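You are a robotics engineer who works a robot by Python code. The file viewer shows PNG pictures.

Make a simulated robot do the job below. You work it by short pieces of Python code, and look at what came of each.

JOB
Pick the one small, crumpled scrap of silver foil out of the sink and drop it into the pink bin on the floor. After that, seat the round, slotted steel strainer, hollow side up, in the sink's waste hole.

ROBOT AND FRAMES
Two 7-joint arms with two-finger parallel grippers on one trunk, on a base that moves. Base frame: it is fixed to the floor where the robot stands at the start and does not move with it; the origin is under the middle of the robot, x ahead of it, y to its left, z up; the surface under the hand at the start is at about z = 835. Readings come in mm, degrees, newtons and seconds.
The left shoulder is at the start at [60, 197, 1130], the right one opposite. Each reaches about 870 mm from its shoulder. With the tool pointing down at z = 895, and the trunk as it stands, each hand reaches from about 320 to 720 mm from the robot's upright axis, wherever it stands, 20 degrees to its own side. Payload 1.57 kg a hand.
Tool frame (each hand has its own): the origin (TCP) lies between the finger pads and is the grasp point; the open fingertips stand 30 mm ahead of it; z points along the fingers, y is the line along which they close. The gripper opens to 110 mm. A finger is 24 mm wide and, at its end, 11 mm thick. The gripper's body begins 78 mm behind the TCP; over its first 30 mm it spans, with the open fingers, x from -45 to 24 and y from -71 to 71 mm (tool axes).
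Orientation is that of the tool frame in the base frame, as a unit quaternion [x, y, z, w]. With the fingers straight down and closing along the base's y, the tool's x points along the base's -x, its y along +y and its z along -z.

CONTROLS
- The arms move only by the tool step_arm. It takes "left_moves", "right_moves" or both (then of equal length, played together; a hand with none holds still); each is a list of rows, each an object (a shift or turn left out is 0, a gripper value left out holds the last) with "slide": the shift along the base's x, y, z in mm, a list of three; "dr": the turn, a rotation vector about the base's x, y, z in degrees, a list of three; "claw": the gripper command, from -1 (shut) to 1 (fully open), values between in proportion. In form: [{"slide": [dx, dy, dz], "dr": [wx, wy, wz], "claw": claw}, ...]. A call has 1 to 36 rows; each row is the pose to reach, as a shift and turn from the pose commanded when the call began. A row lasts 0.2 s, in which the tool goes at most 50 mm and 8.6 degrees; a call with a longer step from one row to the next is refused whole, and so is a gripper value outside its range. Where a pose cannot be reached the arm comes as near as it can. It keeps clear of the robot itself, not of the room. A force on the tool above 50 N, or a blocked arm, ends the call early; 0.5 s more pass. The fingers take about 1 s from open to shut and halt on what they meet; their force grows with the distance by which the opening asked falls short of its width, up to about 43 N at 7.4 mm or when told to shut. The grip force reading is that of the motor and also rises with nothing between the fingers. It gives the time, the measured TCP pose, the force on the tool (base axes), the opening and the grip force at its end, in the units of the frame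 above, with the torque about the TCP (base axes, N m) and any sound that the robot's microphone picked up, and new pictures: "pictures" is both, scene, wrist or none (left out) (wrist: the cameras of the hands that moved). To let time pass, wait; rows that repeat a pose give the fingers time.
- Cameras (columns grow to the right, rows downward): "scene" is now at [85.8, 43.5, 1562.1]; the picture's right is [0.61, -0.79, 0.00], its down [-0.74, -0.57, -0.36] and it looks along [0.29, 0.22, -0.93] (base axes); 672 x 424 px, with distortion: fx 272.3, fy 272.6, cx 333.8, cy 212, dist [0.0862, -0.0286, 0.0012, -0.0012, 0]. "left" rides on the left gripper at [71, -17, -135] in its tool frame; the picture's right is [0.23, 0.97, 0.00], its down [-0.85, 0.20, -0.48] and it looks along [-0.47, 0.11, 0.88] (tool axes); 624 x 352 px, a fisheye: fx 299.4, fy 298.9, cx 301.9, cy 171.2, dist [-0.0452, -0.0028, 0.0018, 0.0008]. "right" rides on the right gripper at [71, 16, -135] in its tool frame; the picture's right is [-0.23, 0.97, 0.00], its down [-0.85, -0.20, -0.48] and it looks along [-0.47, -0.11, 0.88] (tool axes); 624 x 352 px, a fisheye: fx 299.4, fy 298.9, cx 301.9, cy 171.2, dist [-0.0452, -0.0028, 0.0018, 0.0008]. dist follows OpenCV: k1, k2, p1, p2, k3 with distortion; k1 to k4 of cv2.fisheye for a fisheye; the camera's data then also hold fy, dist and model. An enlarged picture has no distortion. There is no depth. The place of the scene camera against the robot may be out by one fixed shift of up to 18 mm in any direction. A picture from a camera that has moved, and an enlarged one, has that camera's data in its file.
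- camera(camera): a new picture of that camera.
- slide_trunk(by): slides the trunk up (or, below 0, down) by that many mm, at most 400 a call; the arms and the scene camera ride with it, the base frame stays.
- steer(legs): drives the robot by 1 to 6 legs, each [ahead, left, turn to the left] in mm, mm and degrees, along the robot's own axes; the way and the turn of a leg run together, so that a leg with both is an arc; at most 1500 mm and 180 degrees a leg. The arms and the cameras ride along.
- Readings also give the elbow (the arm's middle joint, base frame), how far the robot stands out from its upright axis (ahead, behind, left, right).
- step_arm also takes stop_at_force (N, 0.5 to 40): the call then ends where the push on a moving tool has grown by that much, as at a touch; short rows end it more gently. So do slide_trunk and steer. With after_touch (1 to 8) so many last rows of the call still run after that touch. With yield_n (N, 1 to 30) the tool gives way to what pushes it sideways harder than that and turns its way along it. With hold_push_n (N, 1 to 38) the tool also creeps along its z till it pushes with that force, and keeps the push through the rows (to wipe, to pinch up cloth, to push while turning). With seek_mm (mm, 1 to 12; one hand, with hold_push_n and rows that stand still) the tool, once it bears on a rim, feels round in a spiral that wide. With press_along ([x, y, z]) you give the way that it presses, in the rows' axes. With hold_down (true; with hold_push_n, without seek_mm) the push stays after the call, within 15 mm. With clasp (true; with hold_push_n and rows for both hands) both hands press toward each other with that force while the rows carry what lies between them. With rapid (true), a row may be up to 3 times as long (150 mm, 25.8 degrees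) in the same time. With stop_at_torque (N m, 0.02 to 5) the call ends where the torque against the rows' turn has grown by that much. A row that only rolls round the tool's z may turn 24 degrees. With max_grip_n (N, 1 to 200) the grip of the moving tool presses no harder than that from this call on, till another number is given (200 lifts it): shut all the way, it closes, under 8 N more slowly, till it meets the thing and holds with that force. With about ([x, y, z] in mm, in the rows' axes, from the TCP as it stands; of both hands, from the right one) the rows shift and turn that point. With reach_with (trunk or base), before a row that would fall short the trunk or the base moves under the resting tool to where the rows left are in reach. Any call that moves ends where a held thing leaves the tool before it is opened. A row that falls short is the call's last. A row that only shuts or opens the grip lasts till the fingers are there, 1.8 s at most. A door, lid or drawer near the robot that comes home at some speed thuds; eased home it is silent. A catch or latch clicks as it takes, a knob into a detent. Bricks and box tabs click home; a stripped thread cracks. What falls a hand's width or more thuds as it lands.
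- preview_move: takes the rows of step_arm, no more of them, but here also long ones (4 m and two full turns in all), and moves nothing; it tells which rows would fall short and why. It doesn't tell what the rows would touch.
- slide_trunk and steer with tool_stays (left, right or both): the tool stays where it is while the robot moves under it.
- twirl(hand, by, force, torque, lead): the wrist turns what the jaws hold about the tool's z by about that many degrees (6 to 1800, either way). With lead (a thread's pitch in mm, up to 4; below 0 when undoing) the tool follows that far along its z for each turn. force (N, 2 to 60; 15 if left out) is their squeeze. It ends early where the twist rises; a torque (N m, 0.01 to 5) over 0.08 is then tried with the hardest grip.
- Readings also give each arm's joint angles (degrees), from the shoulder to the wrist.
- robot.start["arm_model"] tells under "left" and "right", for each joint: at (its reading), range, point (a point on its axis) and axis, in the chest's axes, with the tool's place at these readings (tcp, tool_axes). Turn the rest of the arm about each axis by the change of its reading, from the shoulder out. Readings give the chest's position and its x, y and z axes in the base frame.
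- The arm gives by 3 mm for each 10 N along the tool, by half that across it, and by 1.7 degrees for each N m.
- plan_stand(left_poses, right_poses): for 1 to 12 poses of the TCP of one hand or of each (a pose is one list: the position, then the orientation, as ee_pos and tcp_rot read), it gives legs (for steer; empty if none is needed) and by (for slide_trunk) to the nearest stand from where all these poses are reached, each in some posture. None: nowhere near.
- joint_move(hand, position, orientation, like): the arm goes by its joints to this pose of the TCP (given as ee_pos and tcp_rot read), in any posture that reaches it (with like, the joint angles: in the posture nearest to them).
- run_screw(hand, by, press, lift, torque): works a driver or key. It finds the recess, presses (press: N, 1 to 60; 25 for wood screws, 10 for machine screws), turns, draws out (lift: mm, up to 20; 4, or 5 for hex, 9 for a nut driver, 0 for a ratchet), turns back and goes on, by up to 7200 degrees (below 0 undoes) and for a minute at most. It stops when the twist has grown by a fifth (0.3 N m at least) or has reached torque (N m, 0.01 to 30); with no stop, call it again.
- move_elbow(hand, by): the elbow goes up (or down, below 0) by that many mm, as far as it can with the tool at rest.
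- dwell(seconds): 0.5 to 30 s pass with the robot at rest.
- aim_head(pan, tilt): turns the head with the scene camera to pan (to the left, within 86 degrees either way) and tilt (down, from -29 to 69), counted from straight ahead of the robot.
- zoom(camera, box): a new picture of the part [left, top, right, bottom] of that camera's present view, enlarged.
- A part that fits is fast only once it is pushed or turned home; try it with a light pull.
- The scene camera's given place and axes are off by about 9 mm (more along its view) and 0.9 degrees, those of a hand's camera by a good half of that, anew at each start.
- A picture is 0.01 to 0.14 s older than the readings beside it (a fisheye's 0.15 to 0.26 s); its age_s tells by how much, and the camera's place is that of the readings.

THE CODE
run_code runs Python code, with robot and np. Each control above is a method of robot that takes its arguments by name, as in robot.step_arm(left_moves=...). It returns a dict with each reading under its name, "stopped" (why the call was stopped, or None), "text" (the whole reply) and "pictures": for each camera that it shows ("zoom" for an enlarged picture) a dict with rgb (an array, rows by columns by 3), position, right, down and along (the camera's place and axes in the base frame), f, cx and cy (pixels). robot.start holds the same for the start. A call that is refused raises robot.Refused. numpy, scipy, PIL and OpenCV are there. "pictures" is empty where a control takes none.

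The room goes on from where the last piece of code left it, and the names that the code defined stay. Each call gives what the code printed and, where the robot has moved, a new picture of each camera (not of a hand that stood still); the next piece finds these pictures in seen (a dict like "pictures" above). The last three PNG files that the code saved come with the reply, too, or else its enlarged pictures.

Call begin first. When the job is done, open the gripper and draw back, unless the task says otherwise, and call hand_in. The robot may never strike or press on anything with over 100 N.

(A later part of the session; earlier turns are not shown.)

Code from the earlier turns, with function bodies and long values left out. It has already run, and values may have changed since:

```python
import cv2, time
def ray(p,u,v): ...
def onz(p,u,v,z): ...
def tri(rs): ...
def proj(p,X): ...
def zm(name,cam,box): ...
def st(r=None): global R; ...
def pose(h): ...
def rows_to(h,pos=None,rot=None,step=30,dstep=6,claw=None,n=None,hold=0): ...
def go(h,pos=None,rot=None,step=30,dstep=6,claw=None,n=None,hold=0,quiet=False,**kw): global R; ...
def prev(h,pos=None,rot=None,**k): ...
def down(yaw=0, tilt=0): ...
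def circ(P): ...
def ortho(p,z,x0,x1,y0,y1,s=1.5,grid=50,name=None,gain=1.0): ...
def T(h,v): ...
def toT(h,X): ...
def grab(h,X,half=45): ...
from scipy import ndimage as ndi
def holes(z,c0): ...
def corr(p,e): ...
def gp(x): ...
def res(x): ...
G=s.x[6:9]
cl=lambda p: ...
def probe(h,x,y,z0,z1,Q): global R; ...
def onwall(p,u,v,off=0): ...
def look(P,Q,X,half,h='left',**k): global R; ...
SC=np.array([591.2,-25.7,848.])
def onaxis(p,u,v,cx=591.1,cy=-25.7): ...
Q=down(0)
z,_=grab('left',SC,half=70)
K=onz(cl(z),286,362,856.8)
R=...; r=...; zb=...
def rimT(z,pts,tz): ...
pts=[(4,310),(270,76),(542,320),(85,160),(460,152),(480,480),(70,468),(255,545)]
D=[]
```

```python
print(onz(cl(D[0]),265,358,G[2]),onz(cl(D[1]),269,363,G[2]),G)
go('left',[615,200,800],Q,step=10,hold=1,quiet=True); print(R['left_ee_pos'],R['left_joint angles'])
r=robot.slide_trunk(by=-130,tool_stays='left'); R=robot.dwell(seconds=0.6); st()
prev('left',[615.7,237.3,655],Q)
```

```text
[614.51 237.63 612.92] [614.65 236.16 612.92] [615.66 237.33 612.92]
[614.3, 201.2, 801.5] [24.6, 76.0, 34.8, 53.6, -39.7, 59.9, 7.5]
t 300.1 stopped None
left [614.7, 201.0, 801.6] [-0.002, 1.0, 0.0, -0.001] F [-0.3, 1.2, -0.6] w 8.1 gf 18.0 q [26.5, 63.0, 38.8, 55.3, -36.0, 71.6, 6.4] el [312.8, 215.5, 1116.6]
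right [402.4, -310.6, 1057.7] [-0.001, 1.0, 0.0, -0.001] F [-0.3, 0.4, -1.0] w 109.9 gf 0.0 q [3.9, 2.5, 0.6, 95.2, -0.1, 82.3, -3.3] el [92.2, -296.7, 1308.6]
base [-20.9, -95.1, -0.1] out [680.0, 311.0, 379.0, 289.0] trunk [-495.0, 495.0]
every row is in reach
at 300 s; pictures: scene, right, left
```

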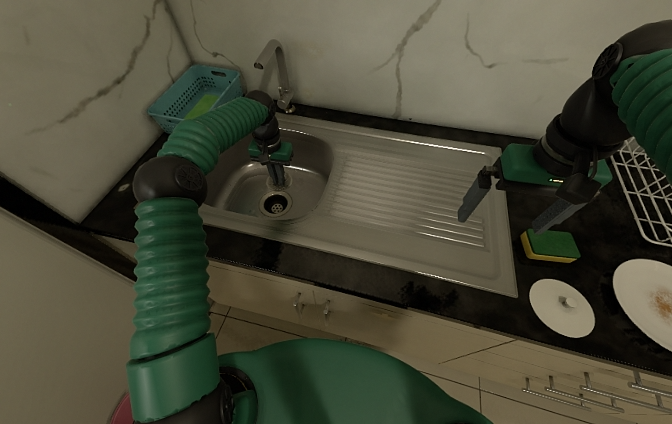

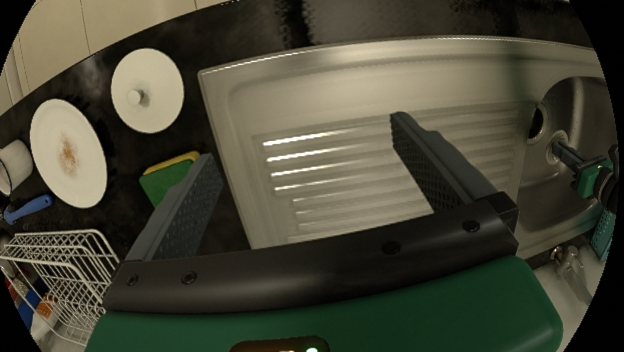

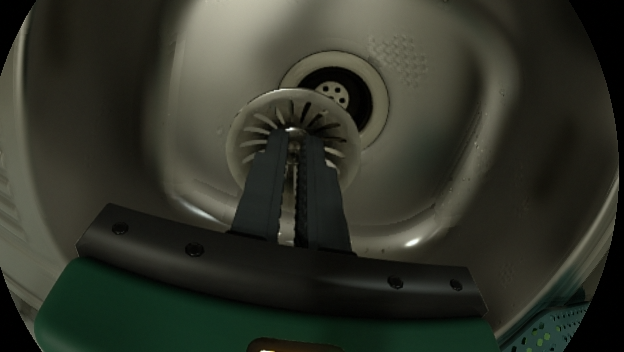

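```python
DC=np.array([615.2,237.2])
go('left',[*DC,740],Q,step=12,quiet=True)
go('left',[*DC,695],Q,step=8,hold=2,stop_at_force=4,quiet=True)
R=robot.dwell(seconds=0.7); st()
zc,_=grab('left',T('left',[0,0,35]),half=105)
u,v=proj(seen['scene'],[*DC,650])[0]
p=zm('s4','scene',[u-35,v-30,u+35,v+25])
```

```text
t 304.8 stopped None
left [614.9, 234.4, 695.5] [0.002, 1.0, 0.003, 0.001] F [0.0, -0.9, 0.8] w 8.1 gf 18.2 q [26.8, 74.4, 34.3, 50.9, -37.8, 63.2, 2.3] el [323.6, 224.7, 1053.9]
right [402.4, -310.5, 1057.6] [-0.001, 1.0, 0.0, -0.001] F [-0.6, -0.2, 0.4] w 109.9 gf 0.1 q [3.9, 2.5, 0.6, 95.3, -0.1, 82.2, -3.3] el [92.2, -296.7, 1308.6]
base [-20.9, -95.1, -0.1] out [681.0, 311.0, 396.0, 289.0] trunk [-495.0, 495.0]
at 305 s; pictures: scene, left, 351_zoom.png, 352_zoom.png
```

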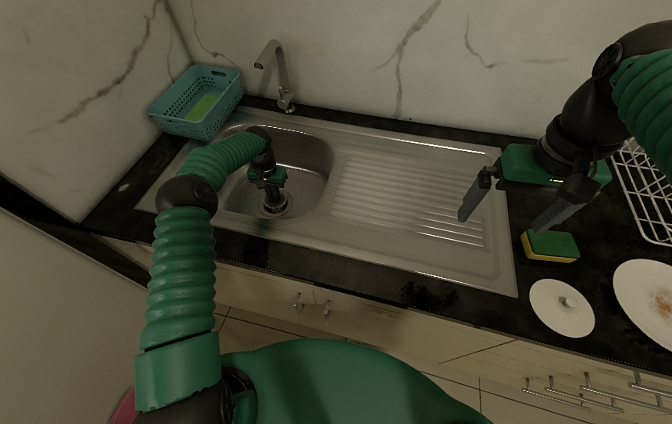

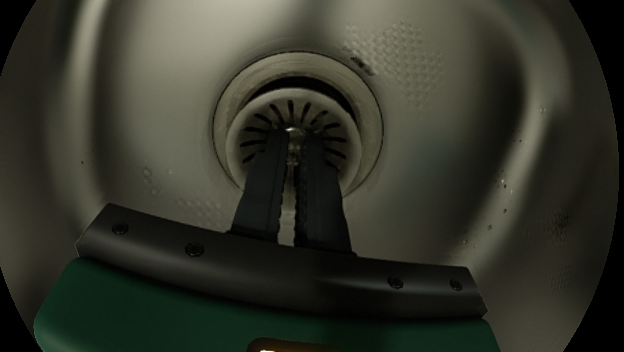

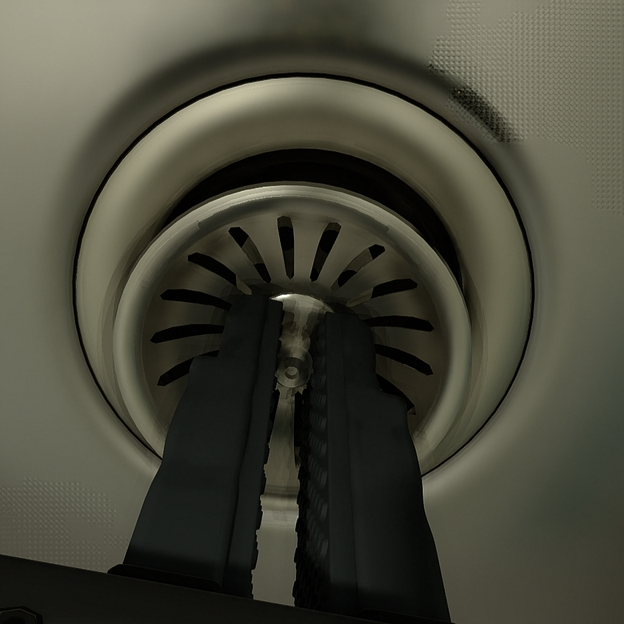

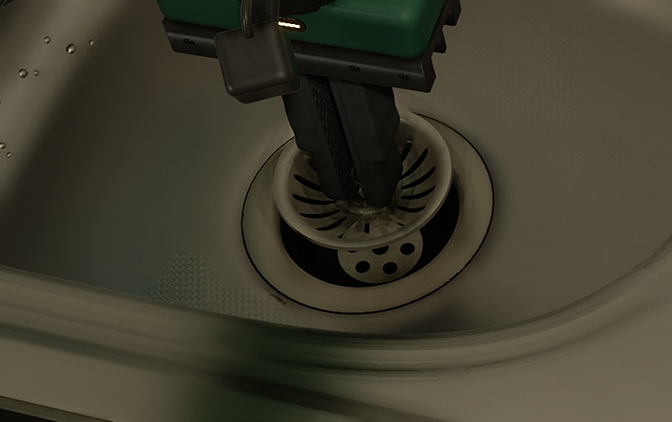

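```python
def edgefit(z,C,rad,zz,dark=True,angs=np.arange(0,360,6),w=4):
    g=cv2.GaussianBlur(z['rgb'].mean(2).astype(np.float32),(0,0),0.8); P=[]
    for a in np.radians(angs):
        rr=np.arange(rad-w,rad+w,0.1); X=np.c_[C[0]+rr*np.cos(a),C[1]+rr*np.sin(a),np.full(len(rr),zz)]
        uv=proj(cl(z),X); 
        if (uv<2).any() or (uv>g.shape[0]-3).any(): continue
        s=ndi.map_coordinates(g,[uv[:,1],uv[:,0]],order=1); P.append(X[np.argmin(s)])
    return circ(P)
for zz in (642,643.5,645): print(zz,edgefit(zc,DC,58.5,zz,angs=np.arange(80,281,6)))
pts=[(113,335),(290,183),(471,350),(160,235),(415,235),(440,445),(150,445),(282,497)]
print(rimT(zc,pts,25.6),rimT(zc,pts[:7],25.6), T('left',[0,0,25.6]))
```

```text
642 (array([616.02, 237.11]), np.float64(59.7), 0.05)
643.5 (array([615.42, 236.98]), np.float64(59.2), 0.06)
645 (array([614.81, 236.85]), np.float64(58.7), 0.04)
(array([-0.28,  0.2 ]), np.float64(40.6), 1.17) (array([-1.46,  0.41]), np.float64(41.2), 0.31) [614.95 234.55 669.9 ]
at 305 s; pictures: none, as the robot has not moved
```

```python
TG=np.array([614.6,236.8])
go('left',[*TG,682],Q,step=3,hold=2,stop_at_force=3,quiet=True); print(R['left_ee_pos'],R['stopped'],R.get('left_mean force'))
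go('left',[*TG,675],Q,step=2,hold=2,stop_at_force=3,quiet=True); print(R['left_ee_pos'],R['stopped'],R.get('left_mean force'))
if not R['stopped']:
    go('left',[*TG,653],Q,step=0.8,stop_at_force=3,quiet=True); print(R['left_ee_pos'],R['stopped'])
R=robot.dwell(seconds=0.7); st(); print(R['left_mean force'])
zd,_=grab('left',T('left',[0,0,30]),half=110)
p=zm('s5','scene',[u-35,v-30,u+35,v+25])
```

```text
[615.8, 237.4, 681.7] None [0.15, -0.39, -0.15]
[613.1, 238.1, 675.5] None [0.32, 0.13, -0.57]
[615.0, 238.3, 663.1] stopped in row 20 (left hand): the force on the tool changed by as much as was asked; the commanded pose now lies on the row's line, as far along as the tool got
t 313.0 stopped None
left [615.1, 238.3, 663.1] [-0.002, 1.0, 0.001, 0.001] F [0.0, 0.1, 0.8] w 8.1 gf 17.8 q [26.2, 78.3, 33.0, 48.7, -37.8, 60.7, 2.0] el [324.2, 222.3, 1035.8]
right [402.4, -310.5, 1057.6] [-0.001, 1.0, 0.0, -0.001] F [-0.3, 0.1, 0.3] w 109.9 gf 0.0 q [3.9, 2.5, 0.6, 95.3, -0.1, 82.2, -3.3] el [92.2, -296.7, 1308.6]
base [-20.9, -95.1, -0.1] out [680.0, 311.0, 397.0, 289.0] trunk [-495.0, 495.0]
[-0.06, -0.06, -0.36]
at 313 s; pictures: scene, left, 359_zoom.png, 360_zoom.png
```

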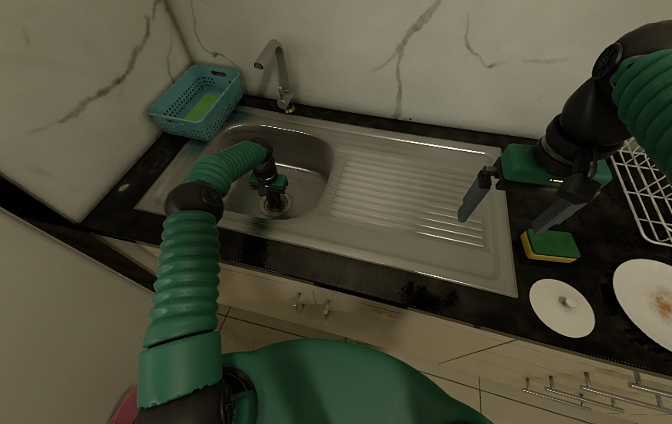

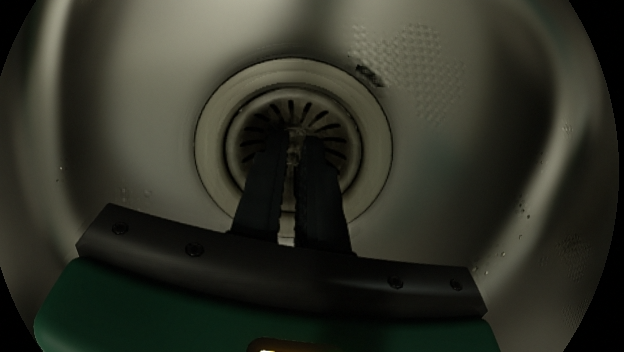

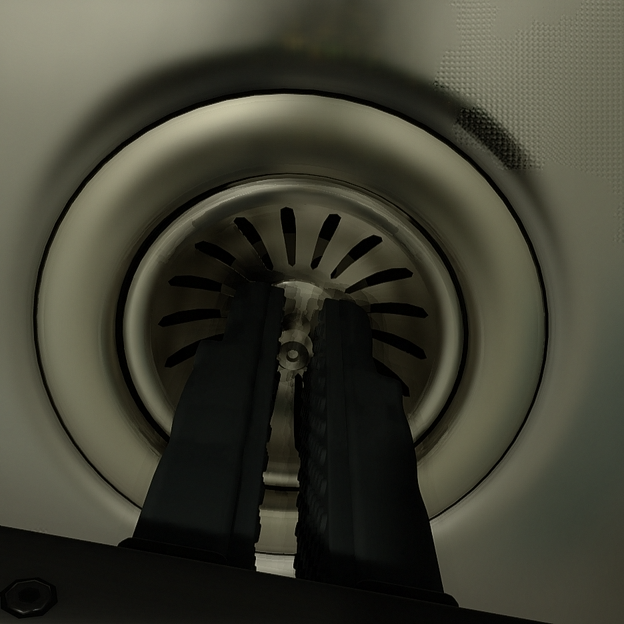

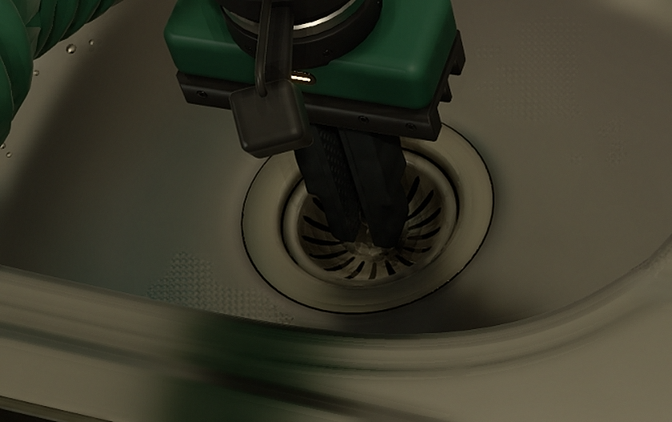

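```python
for i in range(7):
    R=robot.step_arm(left_moves=[{'slide':[0,0,-0.6]}]*4); print(R['left_ee_pos'],R['left_mean force'],R['left_wrist_torque'],R['left_grip_width'],R.get('heard'))
    if R['left_mean force'][2]>5: break
npress=i+1
```

```text
[615.1, 238.3, 663.1] [0.07, 0.17, -0.76] [0.02, 0.01, 0.01] 8.1 None
[615.3, 237.9, 663.1] [-0.2, 0.0, 1.89] [0.03, -0.03, -0.03] 8.1 None
[615.3, 237.9, 663.1] [-0.21, -0.66, 3.64] [-0.01, 0.01, 0.01] 8.1 None
[615.3, 237.9, 663.1] [0.39, -0.52, 3.65] [-0.02, -0.01, -0.02] 8.1 None
[615.3, 237.9, 663.1] [0.01, -0.72, 5.94] [-0.01, 0.02, 0.01] 8.1 None
at 317 s; pictures: scene
```

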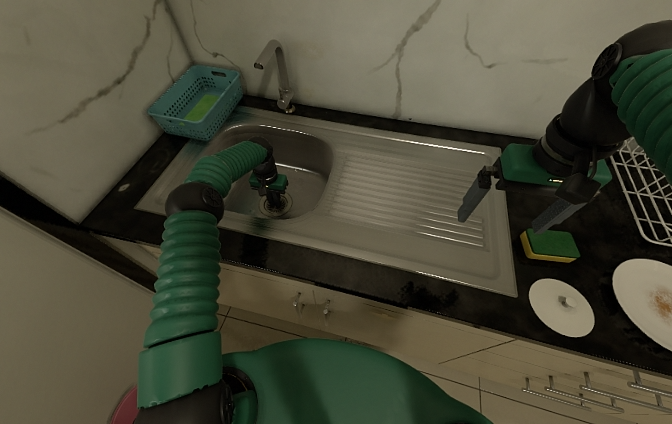

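```python
R=robot.step_arm(left_moves=[{'slide':[0,0,2.4]}]*4); print(R['left_ee_pos'],R['left_mean force'])
R=robot.step_arm(left_moves=[{'claw':c} for c in (-0.86,-0.8,-0.72,-0.65,-0.65,-0.65)]); print(R['left_grip_width'],R['left_ee_pos'],R['left_ft_force'])
R=robot.dwell(seconds=0.5); print(R['left_grip_width'])
R=robot.step_arm(left_moves=[{'slide':[0,0,k]} for k in (2,5,9,14,20,28,38,50,65)]); 
E=[]
E.append(look([615,237,745],Q,[*DC,638],80,claw=1))
E.append(look([615,237,760],down(-90),[*DC,638],80))
E.append(look([560,237,800],down(0),[*DC,638],70))
st()
```

```text
[615.3, 238.0, 663.1] [0.18, -0.56, 1.86]
19.4 [614.4, 236.9, 661.9] [-0.4, 0.0, 0.4]
19.4
t 333.1 stopped None
left [560.2, 236.6, 801.3] [0.002, 1.0, -0.001, -0.001] F [0.0, 1.2, -0.7] w 110.1 gf 0.0 q [34.3, 53.3, 35.0, 73.5, -31.1, 62.7, 3.7] el [267.1, 238.6, 1161.8]
right [401.8, -311.0, 1057.6] [-0.001, 1.0, 0.0, -0.001] F [0.2, -0.1, -0.9] w 109.9 gf 0.0 q [3.9, 2.5, 0.6, 95.2, -0.1, 82.3, -3.3] el [89.3, -293.8, 1309.4]
base [-20.9, -95.1, -0.1] out [628.0, 312.0, 401.0, 289.0] trunk [-495.0, 495.0]
at 333 s; pictures: scene, left, 375_zoom.png, 379_zoom.png, 383_zoom.png
```

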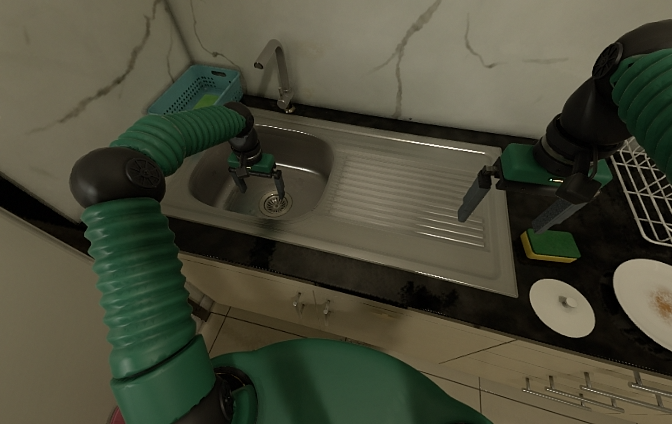

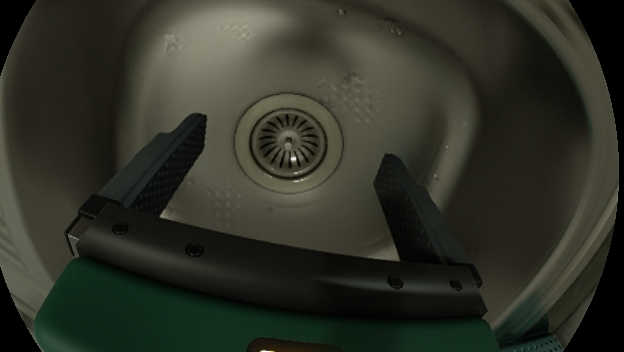

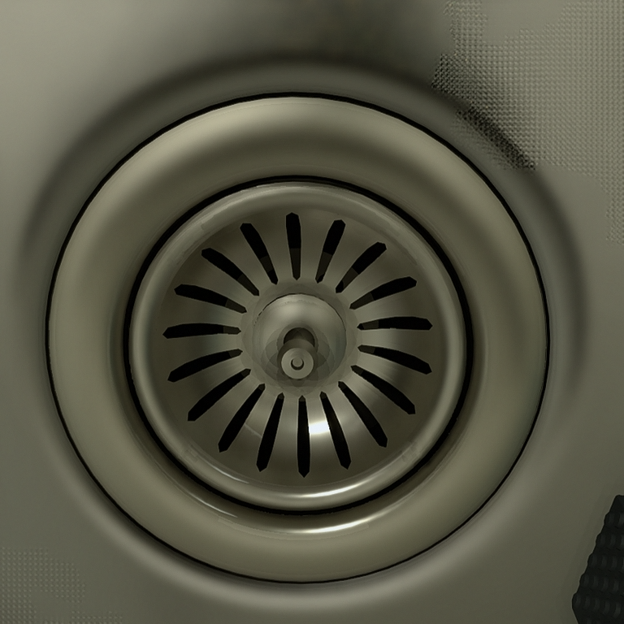

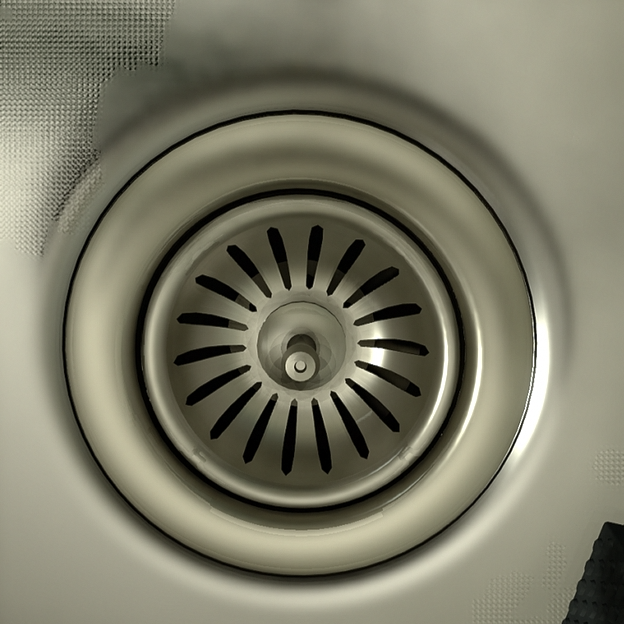

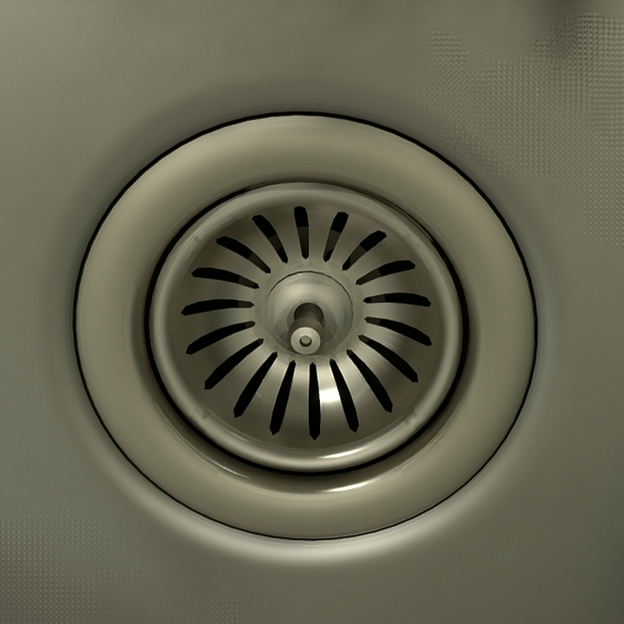

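```python
print('knob',tri([ray(cl(E[0]),297,363),ray(cl(E[1]),300,366),ray(cl(E[2]),306,341)]))
go('left',[540,237,900],Q,step=20,quiet=True)
r=robot.slide_trunk(by=130); R=robot.dwell(seconds=0.5)
go('left',[500,237,1030],Q,step=20,hold=1,quiet=True); R=robot.dwell(seconds=0.7)
p=zm('fin_l','left',[130,0,450,260])
go('left',[400,330,1060],Q,step=20,hold=1)
R=robot.aim_head(pan=10,tilt=52)
p=zm('fin_s','scene',[150,90,420,290])
```

```text
knob (array([615.89, 237.26, 641.18]), [0.3585557619316643, 0.8666840577264481, 0.6953296673385649])
t 341.3 stopped None
left [399.3, 330.0, 1060.1] [0.001, 1.0, 0.001, 0.001] F [0.4, 0.0, 0.7] w 110.1 gf 0.0 q [66.8, 23.5, 43.8, 98.9, -17.8, 64.6, -17.7] el [117.1, 227.9, 1406.5]
right [403.1, -310.5, 1187.2] [-0.001, 1.0, 0.0, -0.001] F [0.1, 0.7, 0.4] w 109.9 gf 0.1 q [2.2, 2.7, -1.2, 95.2, 0.0, 82.2, -3.4] el [88.5, -294.8, 1441.0]
base [-20.9, -95.1, -0.1] out [468.0, 312.0, 494.0, 288.0] trunk [-625.0, 365.0]
at 342 s; pictures: scene, right, left, 390_zoom.png, 393_zoom.png
```

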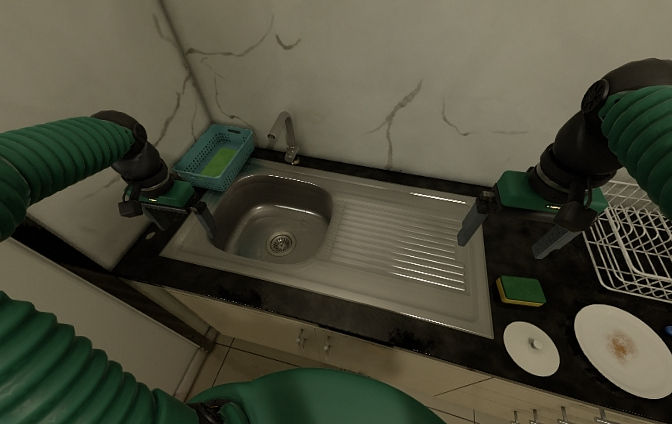

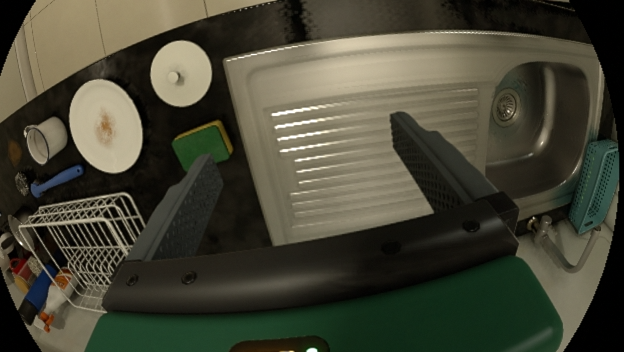

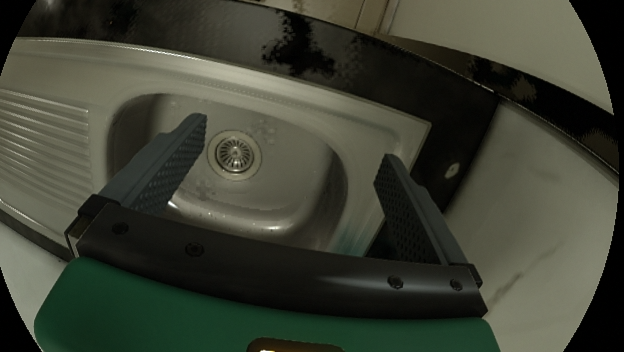

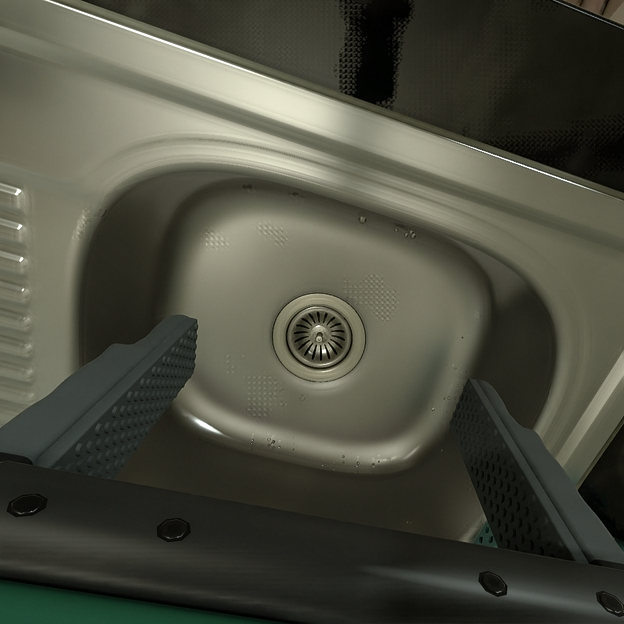

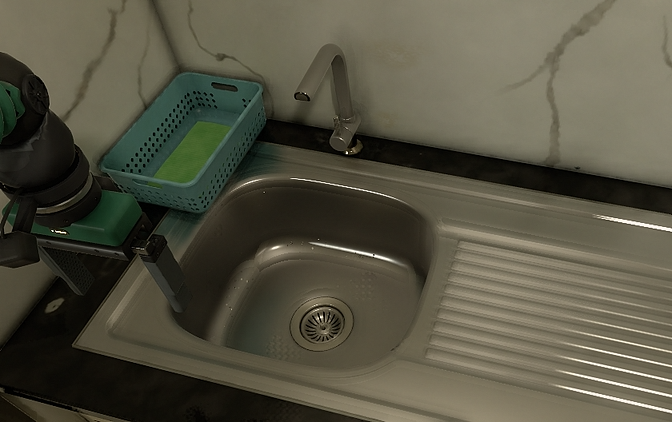

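Request:
hand_in()

```text
Handed in.
```

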